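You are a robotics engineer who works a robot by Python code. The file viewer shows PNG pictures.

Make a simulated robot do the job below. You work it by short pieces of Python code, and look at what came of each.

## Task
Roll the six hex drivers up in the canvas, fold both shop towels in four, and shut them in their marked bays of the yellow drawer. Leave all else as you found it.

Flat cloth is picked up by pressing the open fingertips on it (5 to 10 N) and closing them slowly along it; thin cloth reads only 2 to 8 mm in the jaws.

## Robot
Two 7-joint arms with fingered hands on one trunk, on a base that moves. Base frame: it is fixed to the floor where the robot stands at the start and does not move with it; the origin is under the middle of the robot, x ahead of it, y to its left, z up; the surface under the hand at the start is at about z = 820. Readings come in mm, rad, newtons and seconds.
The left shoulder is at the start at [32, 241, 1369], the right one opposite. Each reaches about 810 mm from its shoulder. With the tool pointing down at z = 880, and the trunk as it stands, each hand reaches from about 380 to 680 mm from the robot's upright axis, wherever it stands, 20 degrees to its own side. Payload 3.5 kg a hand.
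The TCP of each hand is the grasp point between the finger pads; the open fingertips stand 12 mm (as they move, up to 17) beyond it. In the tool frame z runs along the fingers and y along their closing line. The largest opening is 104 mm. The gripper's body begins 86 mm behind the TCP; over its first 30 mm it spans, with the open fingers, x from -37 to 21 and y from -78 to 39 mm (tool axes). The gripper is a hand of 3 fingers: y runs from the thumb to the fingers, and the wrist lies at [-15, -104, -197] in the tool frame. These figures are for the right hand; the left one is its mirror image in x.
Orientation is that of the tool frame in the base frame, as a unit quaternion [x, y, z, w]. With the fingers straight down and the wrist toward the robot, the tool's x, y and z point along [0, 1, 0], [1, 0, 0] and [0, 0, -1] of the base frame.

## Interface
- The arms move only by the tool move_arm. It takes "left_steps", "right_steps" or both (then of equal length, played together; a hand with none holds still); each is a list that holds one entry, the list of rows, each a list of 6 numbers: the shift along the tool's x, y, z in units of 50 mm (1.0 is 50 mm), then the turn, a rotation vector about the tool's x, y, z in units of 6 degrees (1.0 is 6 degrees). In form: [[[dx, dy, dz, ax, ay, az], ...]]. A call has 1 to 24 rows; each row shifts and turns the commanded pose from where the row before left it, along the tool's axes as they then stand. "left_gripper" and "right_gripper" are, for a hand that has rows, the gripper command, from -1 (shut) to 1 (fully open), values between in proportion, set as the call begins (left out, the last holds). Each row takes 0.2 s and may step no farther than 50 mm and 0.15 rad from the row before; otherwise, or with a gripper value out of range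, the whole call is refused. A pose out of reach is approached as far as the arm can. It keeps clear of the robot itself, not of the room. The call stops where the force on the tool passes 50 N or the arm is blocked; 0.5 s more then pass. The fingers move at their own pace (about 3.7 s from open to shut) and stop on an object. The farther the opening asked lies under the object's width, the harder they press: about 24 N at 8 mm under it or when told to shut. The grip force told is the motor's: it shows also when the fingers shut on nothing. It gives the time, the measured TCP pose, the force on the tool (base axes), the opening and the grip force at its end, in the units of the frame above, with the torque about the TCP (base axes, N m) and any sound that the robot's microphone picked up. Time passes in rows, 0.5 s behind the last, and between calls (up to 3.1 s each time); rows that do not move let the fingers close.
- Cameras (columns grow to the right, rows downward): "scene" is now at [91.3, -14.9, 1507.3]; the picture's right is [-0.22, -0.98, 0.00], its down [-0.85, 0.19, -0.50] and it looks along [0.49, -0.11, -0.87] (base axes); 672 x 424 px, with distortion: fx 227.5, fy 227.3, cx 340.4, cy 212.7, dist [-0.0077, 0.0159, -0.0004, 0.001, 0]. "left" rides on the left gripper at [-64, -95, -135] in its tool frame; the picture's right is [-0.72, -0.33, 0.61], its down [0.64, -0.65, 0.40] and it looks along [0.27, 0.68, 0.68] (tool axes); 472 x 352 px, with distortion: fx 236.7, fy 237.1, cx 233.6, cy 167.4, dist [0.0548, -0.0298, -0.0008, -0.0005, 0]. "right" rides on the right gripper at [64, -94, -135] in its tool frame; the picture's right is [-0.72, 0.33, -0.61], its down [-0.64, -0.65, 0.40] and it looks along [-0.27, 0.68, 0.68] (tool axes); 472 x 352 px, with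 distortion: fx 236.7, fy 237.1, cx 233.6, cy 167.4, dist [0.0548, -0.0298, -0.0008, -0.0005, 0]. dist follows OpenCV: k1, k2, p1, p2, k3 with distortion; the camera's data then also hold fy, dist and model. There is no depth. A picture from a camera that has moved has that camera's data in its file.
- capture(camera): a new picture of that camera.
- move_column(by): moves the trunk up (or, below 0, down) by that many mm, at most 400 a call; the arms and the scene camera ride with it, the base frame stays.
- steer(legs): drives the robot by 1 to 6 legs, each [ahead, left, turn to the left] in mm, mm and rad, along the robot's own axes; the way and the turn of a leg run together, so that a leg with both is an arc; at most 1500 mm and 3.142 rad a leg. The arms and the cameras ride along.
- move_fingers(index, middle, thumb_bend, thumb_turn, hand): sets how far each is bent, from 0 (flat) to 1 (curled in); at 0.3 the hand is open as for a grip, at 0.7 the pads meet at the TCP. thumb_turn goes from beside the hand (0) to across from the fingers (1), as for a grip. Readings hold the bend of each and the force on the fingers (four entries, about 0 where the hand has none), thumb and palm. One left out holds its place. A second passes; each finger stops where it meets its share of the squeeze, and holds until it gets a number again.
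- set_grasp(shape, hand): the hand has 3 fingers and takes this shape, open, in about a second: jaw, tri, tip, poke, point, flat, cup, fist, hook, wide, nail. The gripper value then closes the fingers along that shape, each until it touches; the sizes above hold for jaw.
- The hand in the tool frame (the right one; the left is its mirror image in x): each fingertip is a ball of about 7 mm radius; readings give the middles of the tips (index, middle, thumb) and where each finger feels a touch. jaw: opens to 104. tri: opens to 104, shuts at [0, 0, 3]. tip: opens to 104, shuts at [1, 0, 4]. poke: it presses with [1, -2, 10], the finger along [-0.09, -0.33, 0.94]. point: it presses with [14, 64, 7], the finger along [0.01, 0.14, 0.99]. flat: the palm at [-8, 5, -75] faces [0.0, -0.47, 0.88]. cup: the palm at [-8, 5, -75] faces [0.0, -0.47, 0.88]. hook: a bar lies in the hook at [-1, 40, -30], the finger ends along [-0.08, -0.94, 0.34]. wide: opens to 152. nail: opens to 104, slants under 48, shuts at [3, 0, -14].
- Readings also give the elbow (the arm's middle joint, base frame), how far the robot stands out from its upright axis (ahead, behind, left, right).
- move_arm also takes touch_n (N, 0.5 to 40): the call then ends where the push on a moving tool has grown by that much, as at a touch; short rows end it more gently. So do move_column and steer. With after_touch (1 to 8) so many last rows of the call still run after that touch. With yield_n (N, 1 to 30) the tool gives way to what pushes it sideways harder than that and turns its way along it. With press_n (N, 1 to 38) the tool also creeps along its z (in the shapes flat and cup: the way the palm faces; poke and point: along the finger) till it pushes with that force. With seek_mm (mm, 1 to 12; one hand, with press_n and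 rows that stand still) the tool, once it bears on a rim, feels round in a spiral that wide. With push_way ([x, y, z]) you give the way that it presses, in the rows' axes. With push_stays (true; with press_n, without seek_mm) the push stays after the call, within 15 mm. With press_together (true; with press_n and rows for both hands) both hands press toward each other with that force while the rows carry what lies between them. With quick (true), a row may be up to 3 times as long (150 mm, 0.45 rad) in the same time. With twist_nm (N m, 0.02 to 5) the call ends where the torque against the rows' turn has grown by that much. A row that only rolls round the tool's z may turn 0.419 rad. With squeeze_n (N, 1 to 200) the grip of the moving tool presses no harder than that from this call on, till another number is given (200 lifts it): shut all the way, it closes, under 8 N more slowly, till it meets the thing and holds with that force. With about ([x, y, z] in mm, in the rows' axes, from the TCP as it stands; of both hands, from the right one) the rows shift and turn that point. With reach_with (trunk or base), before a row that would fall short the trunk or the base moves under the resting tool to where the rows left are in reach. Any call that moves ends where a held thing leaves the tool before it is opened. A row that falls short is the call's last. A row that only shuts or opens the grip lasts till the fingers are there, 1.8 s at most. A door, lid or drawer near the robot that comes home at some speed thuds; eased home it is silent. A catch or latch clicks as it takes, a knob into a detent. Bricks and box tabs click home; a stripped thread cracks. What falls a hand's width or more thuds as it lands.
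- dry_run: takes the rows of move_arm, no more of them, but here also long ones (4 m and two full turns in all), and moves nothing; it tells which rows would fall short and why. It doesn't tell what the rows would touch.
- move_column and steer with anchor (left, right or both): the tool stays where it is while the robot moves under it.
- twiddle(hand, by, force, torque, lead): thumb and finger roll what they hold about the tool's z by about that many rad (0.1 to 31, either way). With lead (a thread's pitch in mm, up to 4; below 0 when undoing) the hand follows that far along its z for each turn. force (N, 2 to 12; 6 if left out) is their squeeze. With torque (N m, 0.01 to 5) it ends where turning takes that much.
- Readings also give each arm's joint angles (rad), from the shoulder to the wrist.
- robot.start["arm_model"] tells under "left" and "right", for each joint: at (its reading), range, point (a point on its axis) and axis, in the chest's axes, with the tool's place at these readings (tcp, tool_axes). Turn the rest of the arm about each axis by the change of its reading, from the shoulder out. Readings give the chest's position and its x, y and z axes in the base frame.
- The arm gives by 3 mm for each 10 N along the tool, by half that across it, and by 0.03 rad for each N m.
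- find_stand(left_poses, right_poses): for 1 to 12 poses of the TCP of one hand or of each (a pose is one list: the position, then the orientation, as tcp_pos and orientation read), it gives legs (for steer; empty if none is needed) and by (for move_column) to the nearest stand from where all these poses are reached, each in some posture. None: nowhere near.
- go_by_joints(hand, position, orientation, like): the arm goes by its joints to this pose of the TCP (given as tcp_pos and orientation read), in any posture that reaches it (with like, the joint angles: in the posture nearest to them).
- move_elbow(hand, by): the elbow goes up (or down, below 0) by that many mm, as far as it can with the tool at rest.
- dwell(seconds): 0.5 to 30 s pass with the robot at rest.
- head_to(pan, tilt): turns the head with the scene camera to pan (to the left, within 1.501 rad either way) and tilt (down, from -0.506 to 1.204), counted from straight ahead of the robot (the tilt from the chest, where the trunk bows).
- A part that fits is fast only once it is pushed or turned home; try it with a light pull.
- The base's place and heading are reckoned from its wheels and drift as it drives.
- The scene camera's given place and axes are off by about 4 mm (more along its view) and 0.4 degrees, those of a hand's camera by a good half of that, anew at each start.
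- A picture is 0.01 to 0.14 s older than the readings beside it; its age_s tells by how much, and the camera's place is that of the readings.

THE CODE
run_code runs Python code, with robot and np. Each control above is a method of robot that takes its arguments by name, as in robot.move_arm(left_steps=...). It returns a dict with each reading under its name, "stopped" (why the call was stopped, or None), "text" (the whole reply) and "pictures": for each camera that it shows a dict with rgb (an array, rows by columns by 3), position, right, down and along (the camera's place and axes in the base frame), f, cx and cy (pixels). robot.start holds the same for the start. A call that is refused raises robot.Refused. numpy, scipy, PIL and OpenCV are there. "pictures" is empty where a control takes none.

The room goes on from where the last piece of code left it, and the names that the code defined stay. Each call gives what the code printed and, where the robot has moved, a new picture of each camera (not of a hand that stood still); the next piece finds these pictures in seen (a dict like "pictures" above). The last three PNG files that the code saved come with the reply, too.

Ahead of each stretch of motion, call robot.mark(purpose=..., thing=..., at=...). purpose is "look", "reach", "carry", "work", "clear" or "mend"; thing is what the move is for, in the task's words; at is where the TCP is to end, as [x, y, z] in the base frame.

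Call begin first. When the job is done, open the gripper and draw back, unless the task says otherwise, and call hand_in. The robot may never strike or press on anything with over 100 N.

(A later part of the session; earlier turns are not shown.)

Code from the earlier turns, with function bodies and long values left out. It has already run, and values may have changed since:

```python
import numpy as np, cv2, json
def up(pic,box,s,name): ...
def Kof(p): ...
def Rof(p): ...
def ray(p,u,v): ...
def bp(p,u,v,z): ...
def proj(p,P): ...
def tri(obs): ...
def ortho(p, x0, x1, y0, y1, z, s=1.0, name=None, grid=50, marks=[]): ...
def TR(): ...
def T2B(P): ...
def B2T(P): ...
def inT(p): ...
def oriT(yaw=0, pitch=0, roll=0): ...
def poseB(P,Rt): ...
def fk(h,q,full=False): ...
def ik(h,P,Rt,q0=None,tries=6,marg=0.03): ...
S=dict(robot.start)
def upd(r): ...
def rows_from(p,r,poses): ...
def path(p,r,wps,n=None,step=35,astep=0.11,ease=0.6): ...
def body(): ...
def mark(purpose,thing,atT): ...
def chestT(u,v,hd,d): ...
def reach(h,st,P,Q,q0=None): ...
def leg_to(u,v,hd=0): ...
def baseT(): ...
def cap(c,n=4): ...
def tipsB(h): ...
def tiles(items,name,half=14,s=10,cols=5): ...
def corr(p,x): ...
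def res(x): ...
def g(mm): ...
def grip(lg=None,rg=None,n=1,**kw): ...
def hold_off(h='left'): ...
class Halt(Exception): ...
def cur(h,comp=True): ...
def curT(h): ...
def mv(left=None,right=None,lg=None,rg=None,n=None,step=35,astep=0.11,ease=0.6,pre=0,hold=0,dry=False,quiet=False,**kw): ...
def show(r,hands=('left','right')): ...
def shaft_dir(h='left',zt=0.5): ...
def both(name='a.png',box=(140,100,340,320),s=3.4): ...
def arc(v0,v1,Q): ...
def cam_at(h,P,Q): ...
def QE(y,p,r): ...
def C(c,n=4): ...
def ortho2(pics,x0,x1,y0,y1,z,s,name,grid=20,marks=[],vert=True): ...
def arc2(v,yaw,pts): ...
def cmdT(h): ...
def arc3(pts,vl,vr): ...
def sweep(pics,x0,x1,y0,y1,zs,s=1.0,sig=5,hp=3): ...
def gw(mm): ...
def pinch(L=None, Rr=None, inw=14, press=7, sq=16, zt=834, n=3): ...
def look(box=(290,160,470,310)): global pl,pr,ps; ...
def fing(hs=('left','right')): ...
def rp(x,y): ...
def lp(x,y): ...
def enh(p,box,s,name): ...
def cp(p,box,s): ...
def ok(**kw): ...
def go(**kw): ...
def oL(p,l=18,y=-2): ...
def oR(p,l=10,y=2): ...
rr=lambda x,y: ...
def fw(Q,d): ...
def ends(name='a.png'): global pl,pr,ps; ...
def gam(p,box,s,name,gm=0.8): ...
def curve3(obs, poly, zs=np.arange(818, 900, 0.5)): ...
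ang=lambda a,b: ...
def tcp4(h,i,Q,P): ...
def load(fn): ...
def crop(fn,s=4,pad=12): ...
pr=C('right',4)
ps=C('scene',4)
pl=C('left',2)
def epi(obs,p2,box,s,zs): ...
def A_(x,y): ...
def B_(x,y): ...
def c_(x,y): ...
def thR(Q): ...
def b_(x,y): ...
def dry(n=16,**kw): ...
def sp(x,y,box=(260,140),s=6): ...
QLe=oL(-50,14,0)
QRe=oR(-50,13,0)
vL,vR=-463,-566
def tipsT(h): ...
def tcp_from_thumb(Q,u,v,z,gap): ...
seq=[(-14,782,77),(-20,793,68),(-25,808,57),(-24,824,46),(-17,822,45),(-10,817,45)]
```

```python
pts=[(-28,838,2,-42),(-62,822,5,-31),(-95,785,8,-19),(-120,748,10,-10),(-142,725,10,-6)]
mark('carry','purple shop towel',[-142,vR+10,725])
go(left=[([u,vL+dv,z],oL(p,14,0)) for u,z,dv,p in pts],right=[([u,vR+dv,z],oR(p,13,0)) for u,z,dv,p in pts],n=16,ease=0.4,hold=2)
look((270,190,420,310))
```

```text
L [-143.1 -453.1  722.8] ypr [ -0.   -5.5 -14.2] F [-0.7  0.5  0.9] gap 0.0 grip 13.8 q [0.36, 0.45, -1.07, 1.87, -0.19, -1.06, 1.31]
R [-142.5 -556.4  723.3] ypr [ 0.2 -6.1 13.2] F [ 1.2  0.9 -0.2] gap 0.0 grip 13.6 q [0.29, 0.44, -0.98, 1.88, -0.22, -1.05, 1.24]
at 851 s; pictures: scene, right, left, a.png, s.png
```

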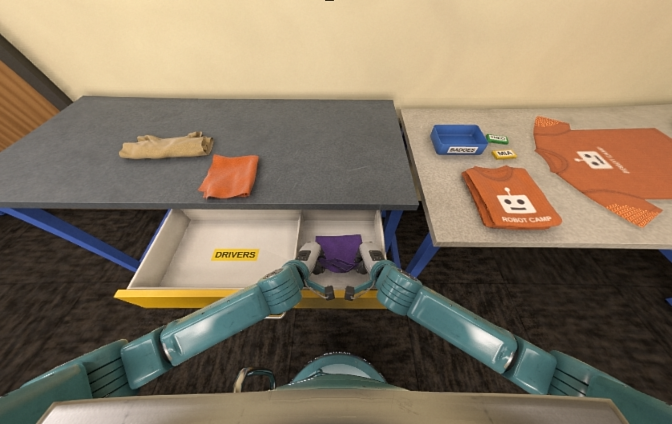

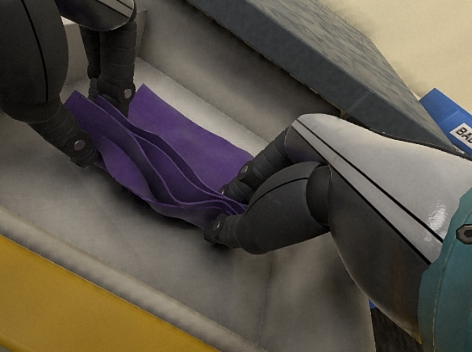

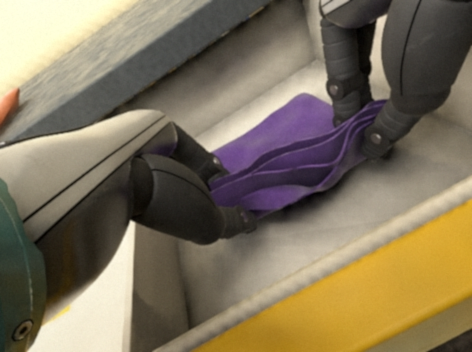

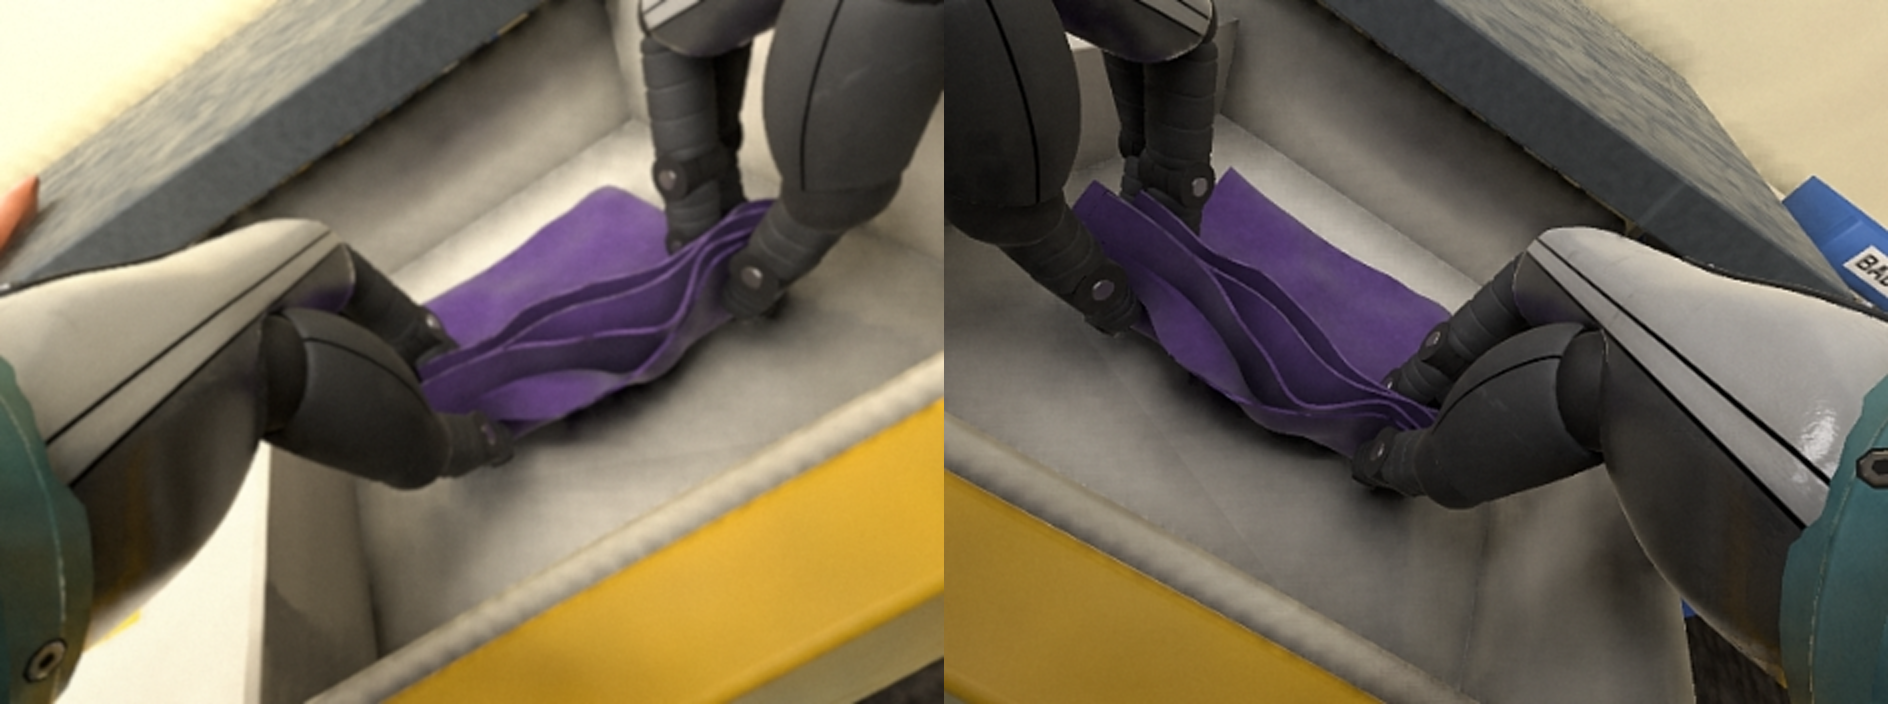

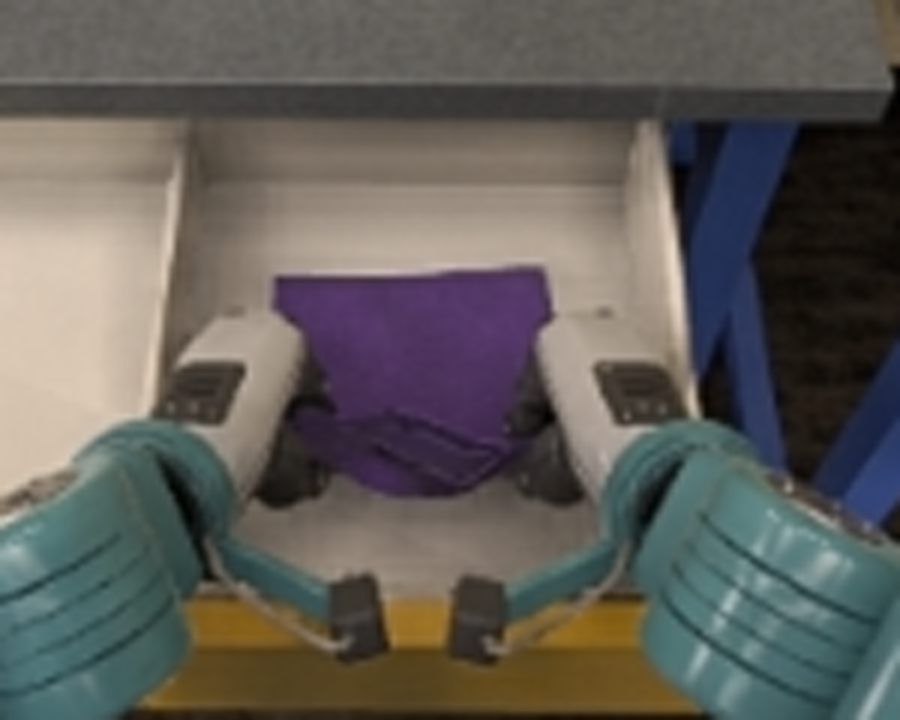

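```python
vl,vr=vL+10,vR+10
mv(left=[([-146,vl,714],oL(-6,14,0))],right=[([-146,vr,714],oR(-6,13,0))],n=2,quiet=True)
mark('clear','purple shop towel',[-160,vr,820])
try: mv(left=[([-151,vl,717],oL(-6,14,0))],right=[([-151,vr,717],oR(-6,13,0))],lg=gw(20),rg=gw(20),n=3,quiet=True)
except Halt as e: print(e)
pts=[(-160,730),(-169,750),(-165,790),(-145,840)]
go(left=[([u,vl+(z>800)*15,z],oL(-6,14,0)) for u,z in pts],right=[([u,vr,z],oR(-6,13,0)) for u,z in pts],n=9)
look((270,190,420,310))
```

```text
L [-146.  -437.9  840.8] ypr [ -0.2  -6.  -13.7] F [-1.1  0.6 -0.5] gap 21.6 grip 0.1 q [0.45, 0.52, -0.98, 2.24, -0.01, -1.41, 1.2]
R [-144.6 -556.   840.1] ypr [ 0.1 -6.1 13. ] F [ 0.9  1.1 -0.6] gap 20.4 grip 0.0 q [0.38, 0.44, -0.91, 2.23, -0.06, -1.44, 1.1]
at 856 s; pictures: scene, right, left, a.png, s.png
```

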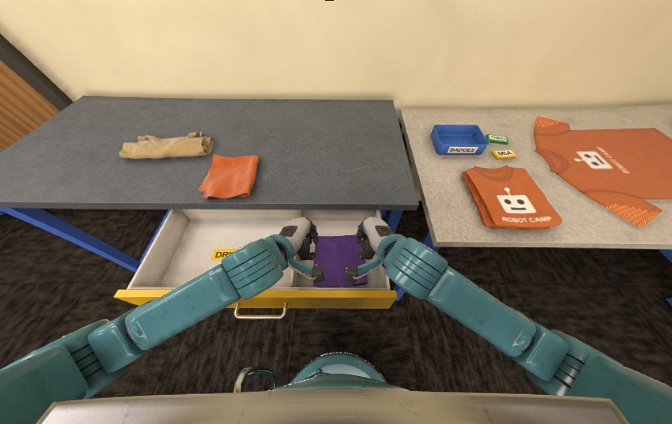

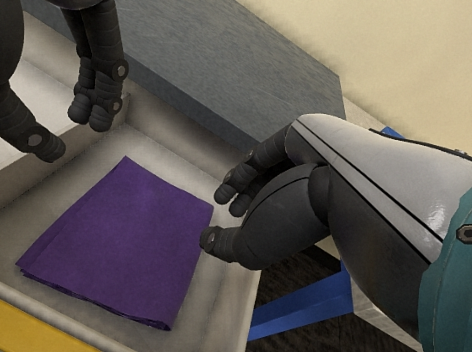

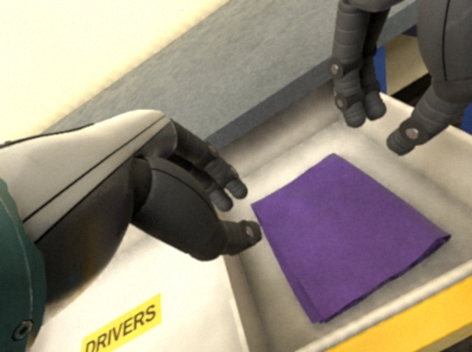

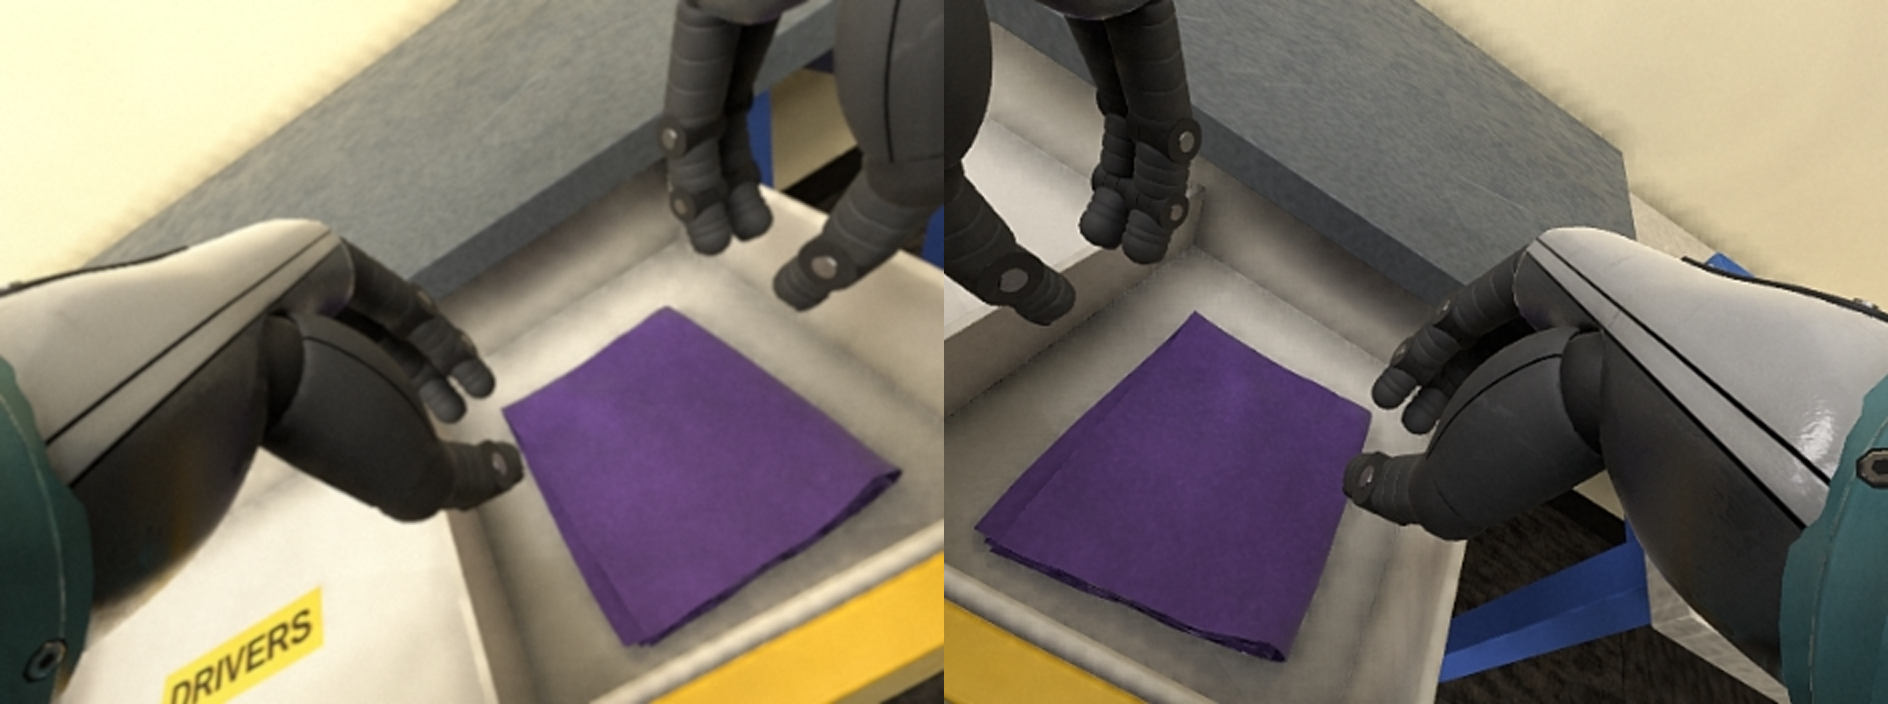

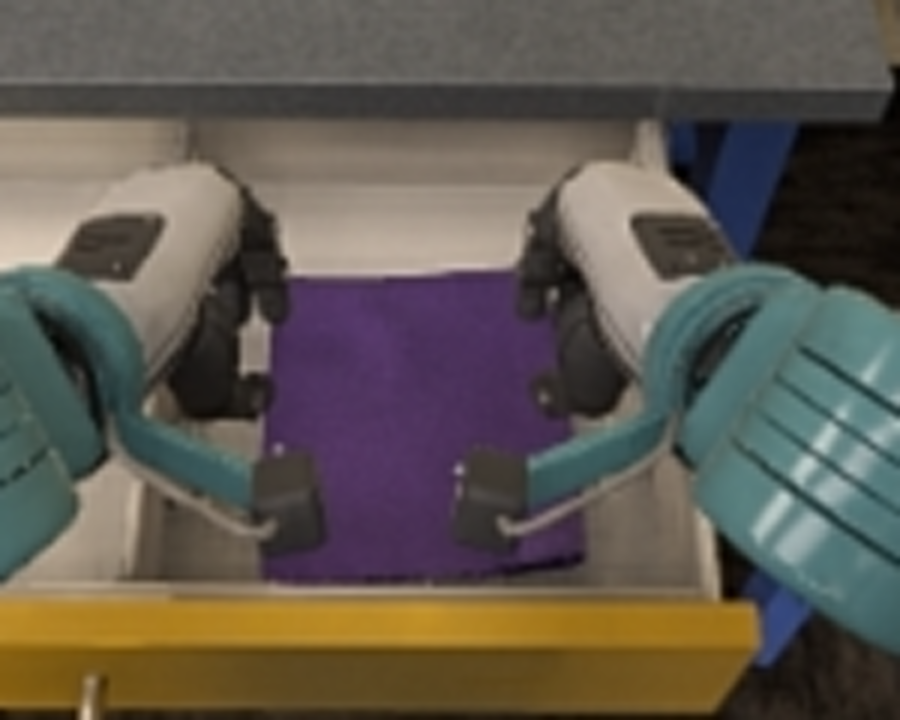

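```python
mark('reach','orange shop towel',[-60,-220,870])
r=upd(robot.steer(legs=[leg_to(-553,-320,0)])); print(r['stopped'],baseT())
QLo=oL(-50,19,0); QRo=oR(-50,19,0)
go(left=[([-60,-120,868],QLo)],right=[([-60,-228,868],QRo)],n=10,lg=gw(85),rg=gw(85))
look((210,130,350,230))
gam(pl,(150,90,400,290),5,'b.png',0.9); gam(pr,(70,90,320,290),5,'c.png',0.9)
```

```text
None (array([-548.1, -319.9]), np.float64(-0.42366408819081075))
L [ -60.4 -120.7  867.9] ypr [ -0.  -50.1 -18.8] F [ 3.  -0.8 -2.1] gap 84.2 grip 0.0 q [-0.02, 0.73, -0.52, 1.99, -1.26, -0.41, 2.02]
R [ -60.1 -229.1  868.3] ypr [ -0.  -49.6  18.9] F [ 1.1  1.8 -0.4] gap 86.1 grip 0.1 q [0.41, 0.09, -1.14, 1.63, -1.17, -0.89, 1.64]
at 861 s; pictures: scene, right, left, s.png, b.png, c.png
```

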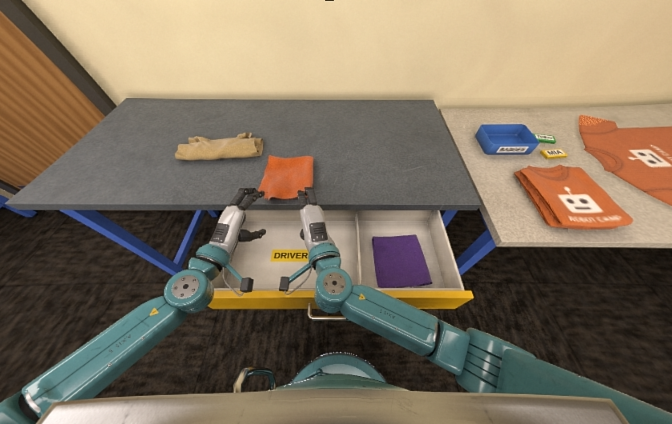

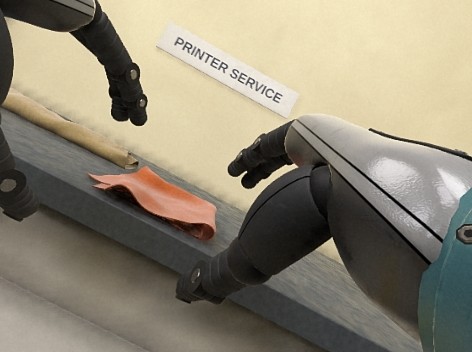

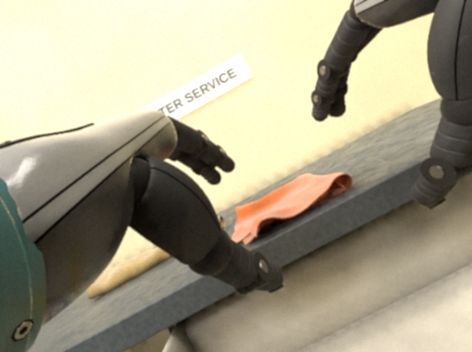

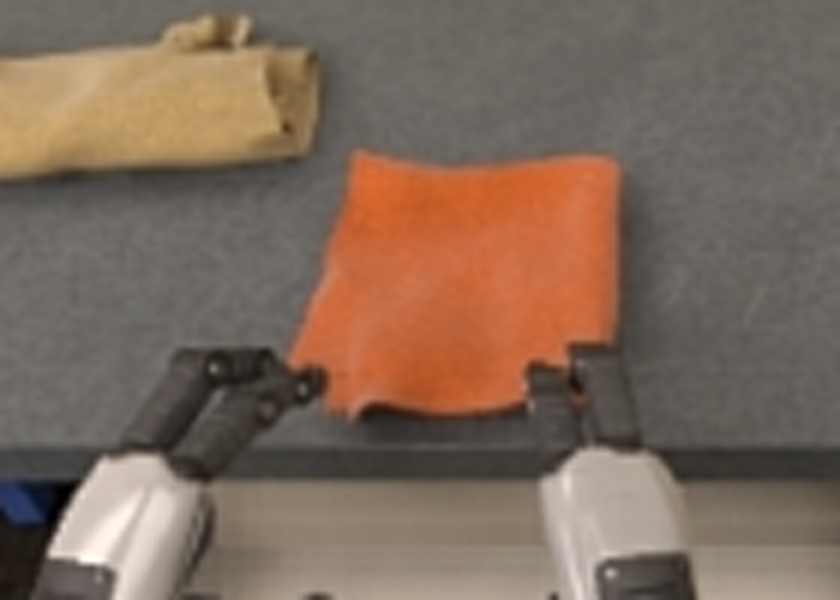

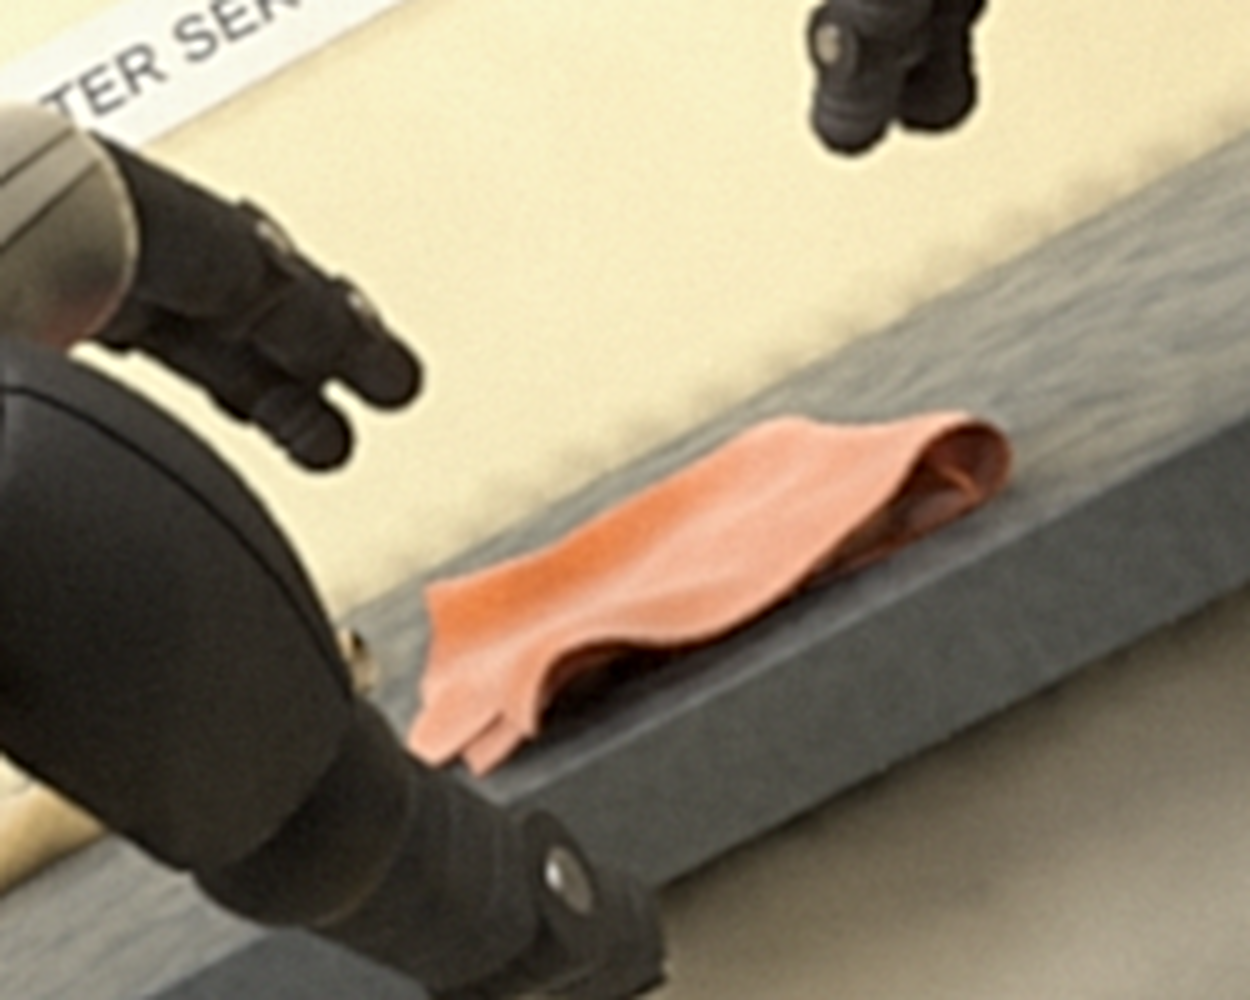

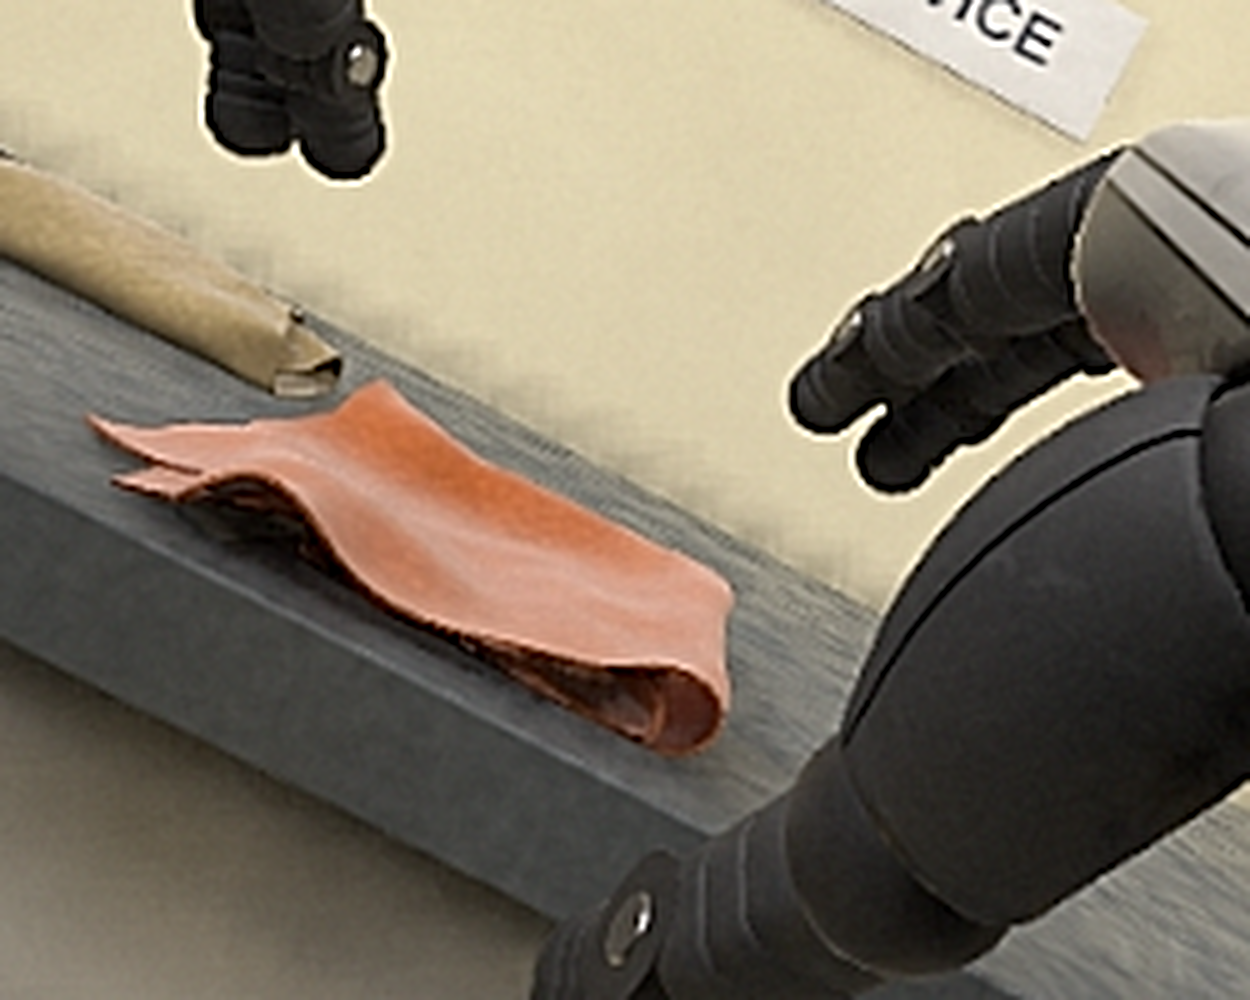

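```python
def b_(x,y): return (pl,150+(x+.5)/5-.5,90+(y+.5)/5-.5)
def c_(x,y): return (pr,70+(x+.5)/5-.5,90+(y+.5)/5-.5)
def sp(x,y,box=(210,130),s=6): return (ps,box[0]+(x+.5)/s-.5,box[1]+(y+.5)/s-.5)
print('c2',tri([b_(478,777),c_(113,485),sp(325,412)]))
print('c3',tri([b_(533,738),c_(178,502),sp(352,420)]))
print('c1',tri([c_(88,417),sp(287,362)]))
print('arch',tri([b_(600,642),c_(275,480)]))
print('loop out',tri([b_(1010,465),c_(725,715)]),'loop top',tri([b_(950,425),c_(670,665)]))
print('farL',tri([b_(426,592),c_(382,381),sp(356,152)]))
print('edge',bp(*sp(450,448),820.5),bp(*sp(780,448),820.5))
gam(pl,(222,205,292,255),16,'b.png',0.7); gam(pr,(80,160,160,220),14,'c.png',0.7)
ortho2([ps],-260,260,-680,60,690,1.6,'d.png')
```

```text
c2 (array([  27.1, -100.2,  819.6]), [[-0.1, 0.8], [0.5, -0.7], [0.2, 0.0]])
c3 (array([  18.5, -116.2,  824.2]), [[-0.0, 0.1], [-0.4, -0.3], [0.2, -0.0]])
c1 (array([ 58.6, -74.4, 821. ]), [[0.4, 0.2], [-0.2, 0.0]])
arch (array([  -4.3, -138.6,  841.1]), [[-0.6, -1.0], [-0.6, 1.1]])
loop out (array([  40. , -239.4,  828. ]), [[-2.3, -3.5], [-2.0, 3.7]]) loop top (array([   7.2, -221.5,  843.5]), [[-0.1, -0.1], [-0.1, 0.2]])
farL (array([188.8, -92.4, 845.8]), [[0.1, -0.0], [0.1, 0.1], [-0.1, -0.0]])
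edge [   4.  -164.4  820.5] [   3.3 -322.9  820.5]
at 861 s; pictures: b.png, c.png, d.png
```

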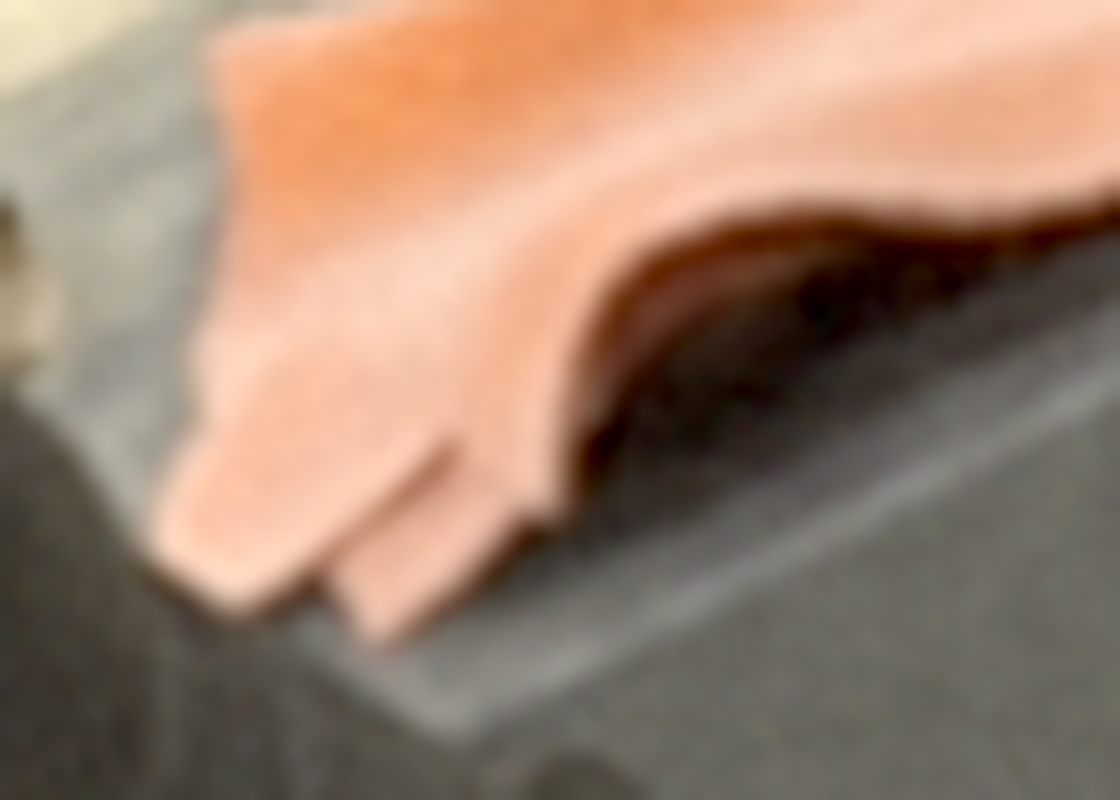

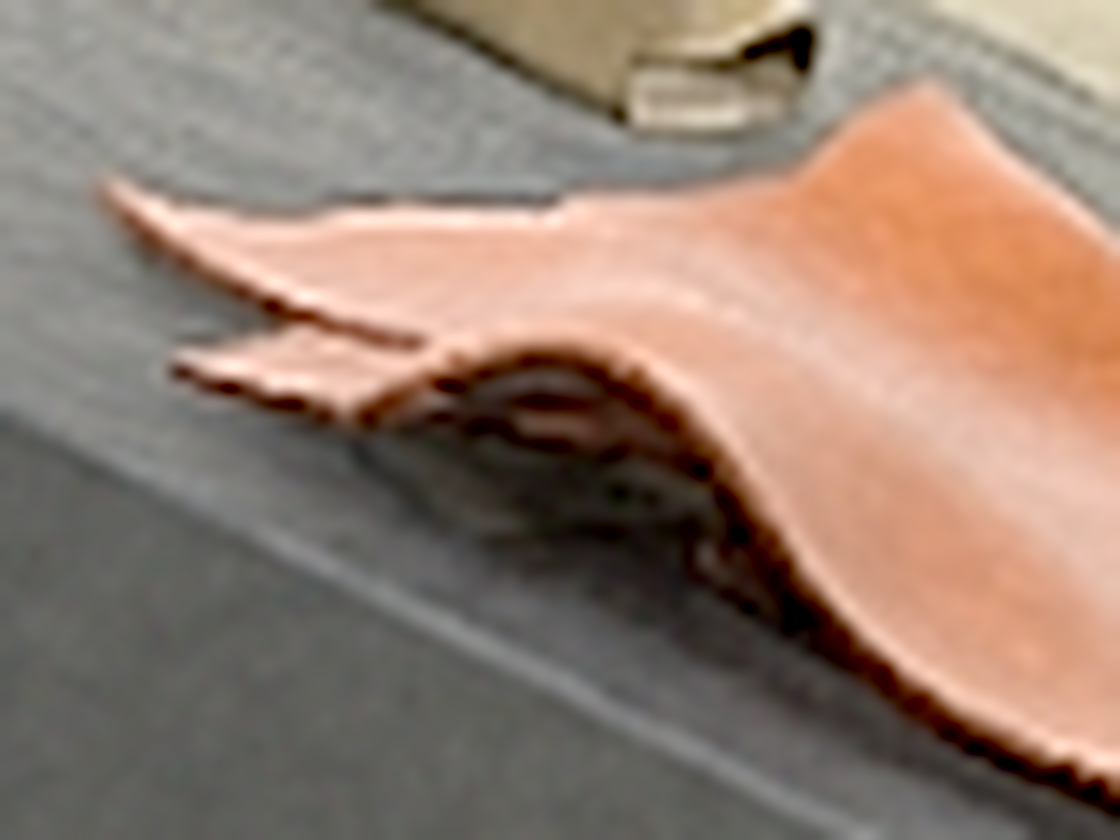

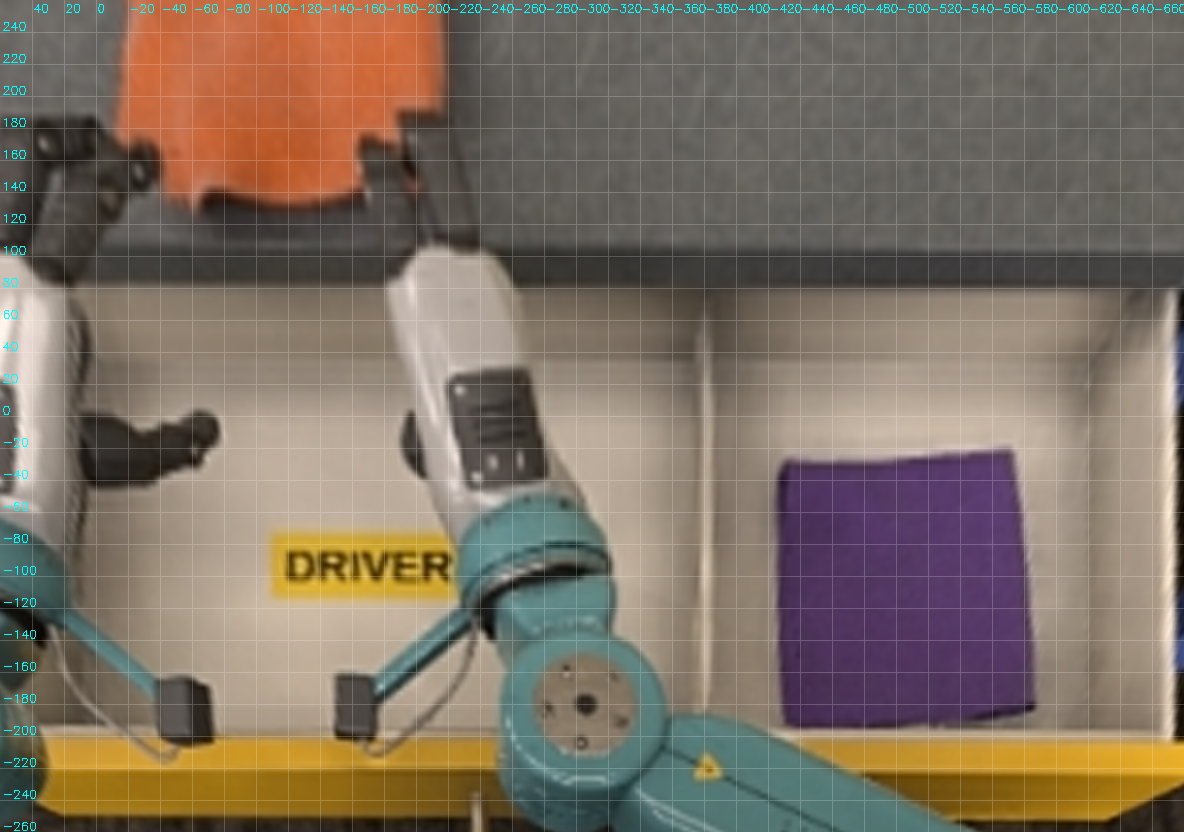

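```python
import inspect
print(curT('left'),curT('right'),baseT())
look((0,0,672,424))
```

```text
(array([ -60.4, -120.7,  867.9]), Rotation.from_matrix(array([[ 0.2,  0.6,  0.7],
                            [ 0.9, -0. , -0.3],
                            [-0.2,  0.8, -0.6]]))) (array([ -60.1, -229.1,  868.3]), Rotation.from_matrix(array([[-0.2,  0.6,  0.7],
                            [ 0.9, -0. ,  0.3],
                            [ 0.2,  0.8, -0.6]]))) (array([-548.1, -319.4]), np.float64(-0.42366408819081075))
at 861 s; pictures: a.png, s.png
```

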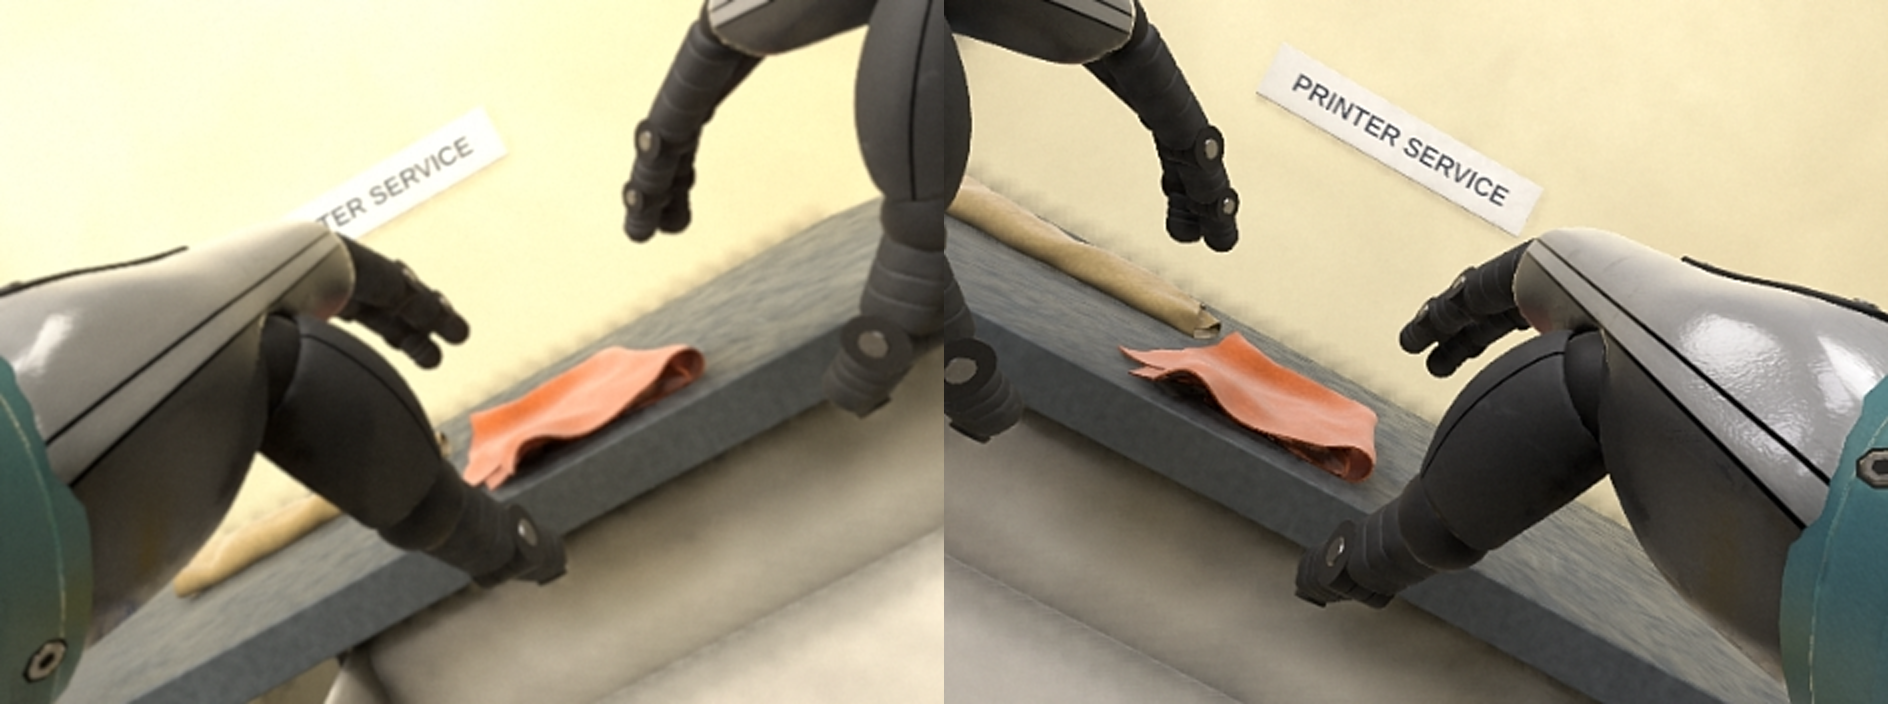

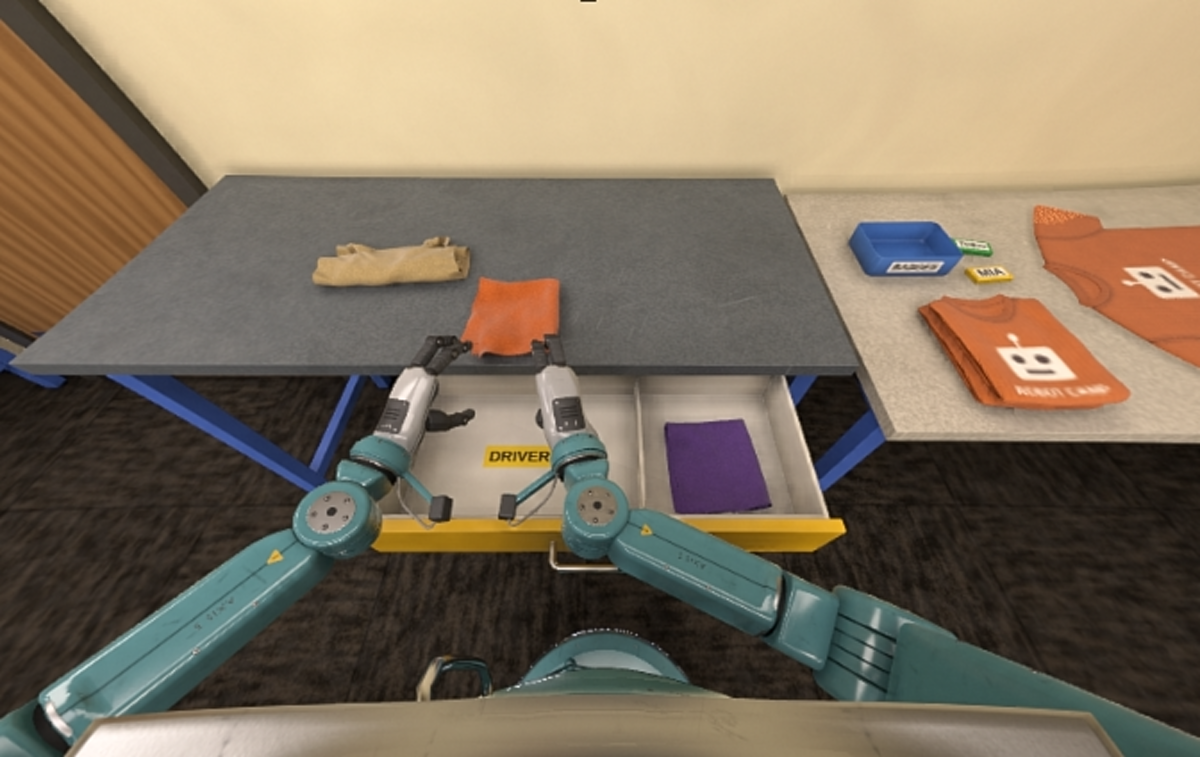

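```python
vL,vR=-128,-214
print(QLo.apply([0,50,3]),QLo.apply([0,-50,2]), tipsT('left'),tipsT('right'))
dry(left=[((0,vL,845),QLo),((30,vL,812),QLo),((30,vL,795),QLo)],right=[((0,vR,845),QRo),((30,vR,812),QRo),((30,vR,795),QRo)],n=10)
ortho2([ps],-40,240,-300,-20,830,3,'o.png')
```

```text
[34.3 -1.  36.5] [-30.7  -0.7 -39.5] [[-27.0, -128.0, 906.0], [-23.0, -111.0, 900.0], [-91.0, -122.0, 826.0]] [[-27.0, -222.0, 905.0], [-22.0, -238.0, 901.0], [-91.0, -228.0, 827.0]]
every row is in reach
at 861 s; pictures: scene, o.png
```

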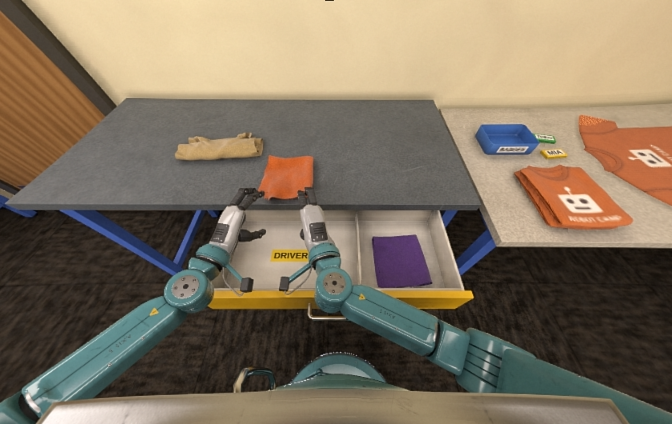

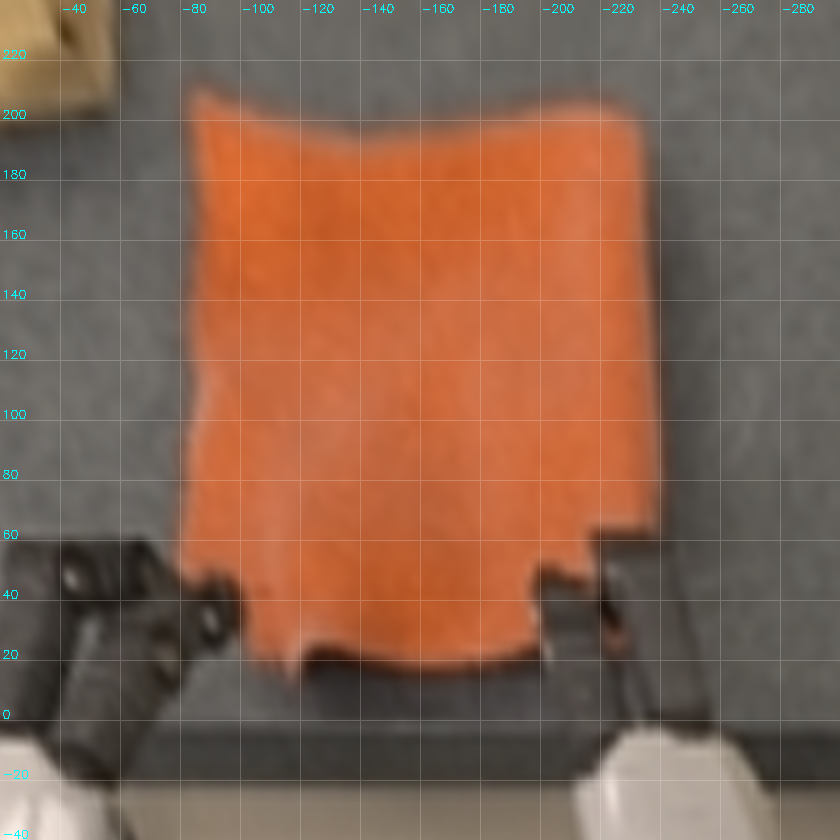

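```python
vL,vR=-127,-217
mark('reach','orange shop towel',(30,vL,802))
go(left=[((-5,vL,848),QLo),((30,vL,815),QLo)],right=[((-5,vR,848),QRo),((30,vR,815),QRo)],n=7,quiet=True)
r=mv(left=[((30,vL,797),QLo)],right=[((30,vR,797),QRo)],n=4,ease=0,touch_n=3.5)
print(tipsT('left'),tipsT('right'))
look((200,120,420,300))
```

```text
L [  30.4 -127.5  797.1] ypr [  0.5 -50.  -19.5] F [ 1.7 -0.6 -0.7] gap 84.6 grip 0.1 q [0.32, 0.55, -0.69, 1.43, -1.81, -0.37, 2.64]
R [  31.  -216.   797.1] ypr [ -0.2 -50.1  19.4] F [2.3 2.2 0.2] gap 86.3 grip 0.0 q [0.76, -0.06, -1.43, 0.93, -1.2, -0.89, 2.27]
[[64.0, -134.0, 835.0], [68.0, -118.0, 831.0], [-0.0, -129.0, 755.0]] [[64.0, -209.0, 834.0], [68.0, -225.0, 831.0], [0.0, -215.0, 756.0]]
at 864 s; pictures: scene, right, left, a.png, s.png
```

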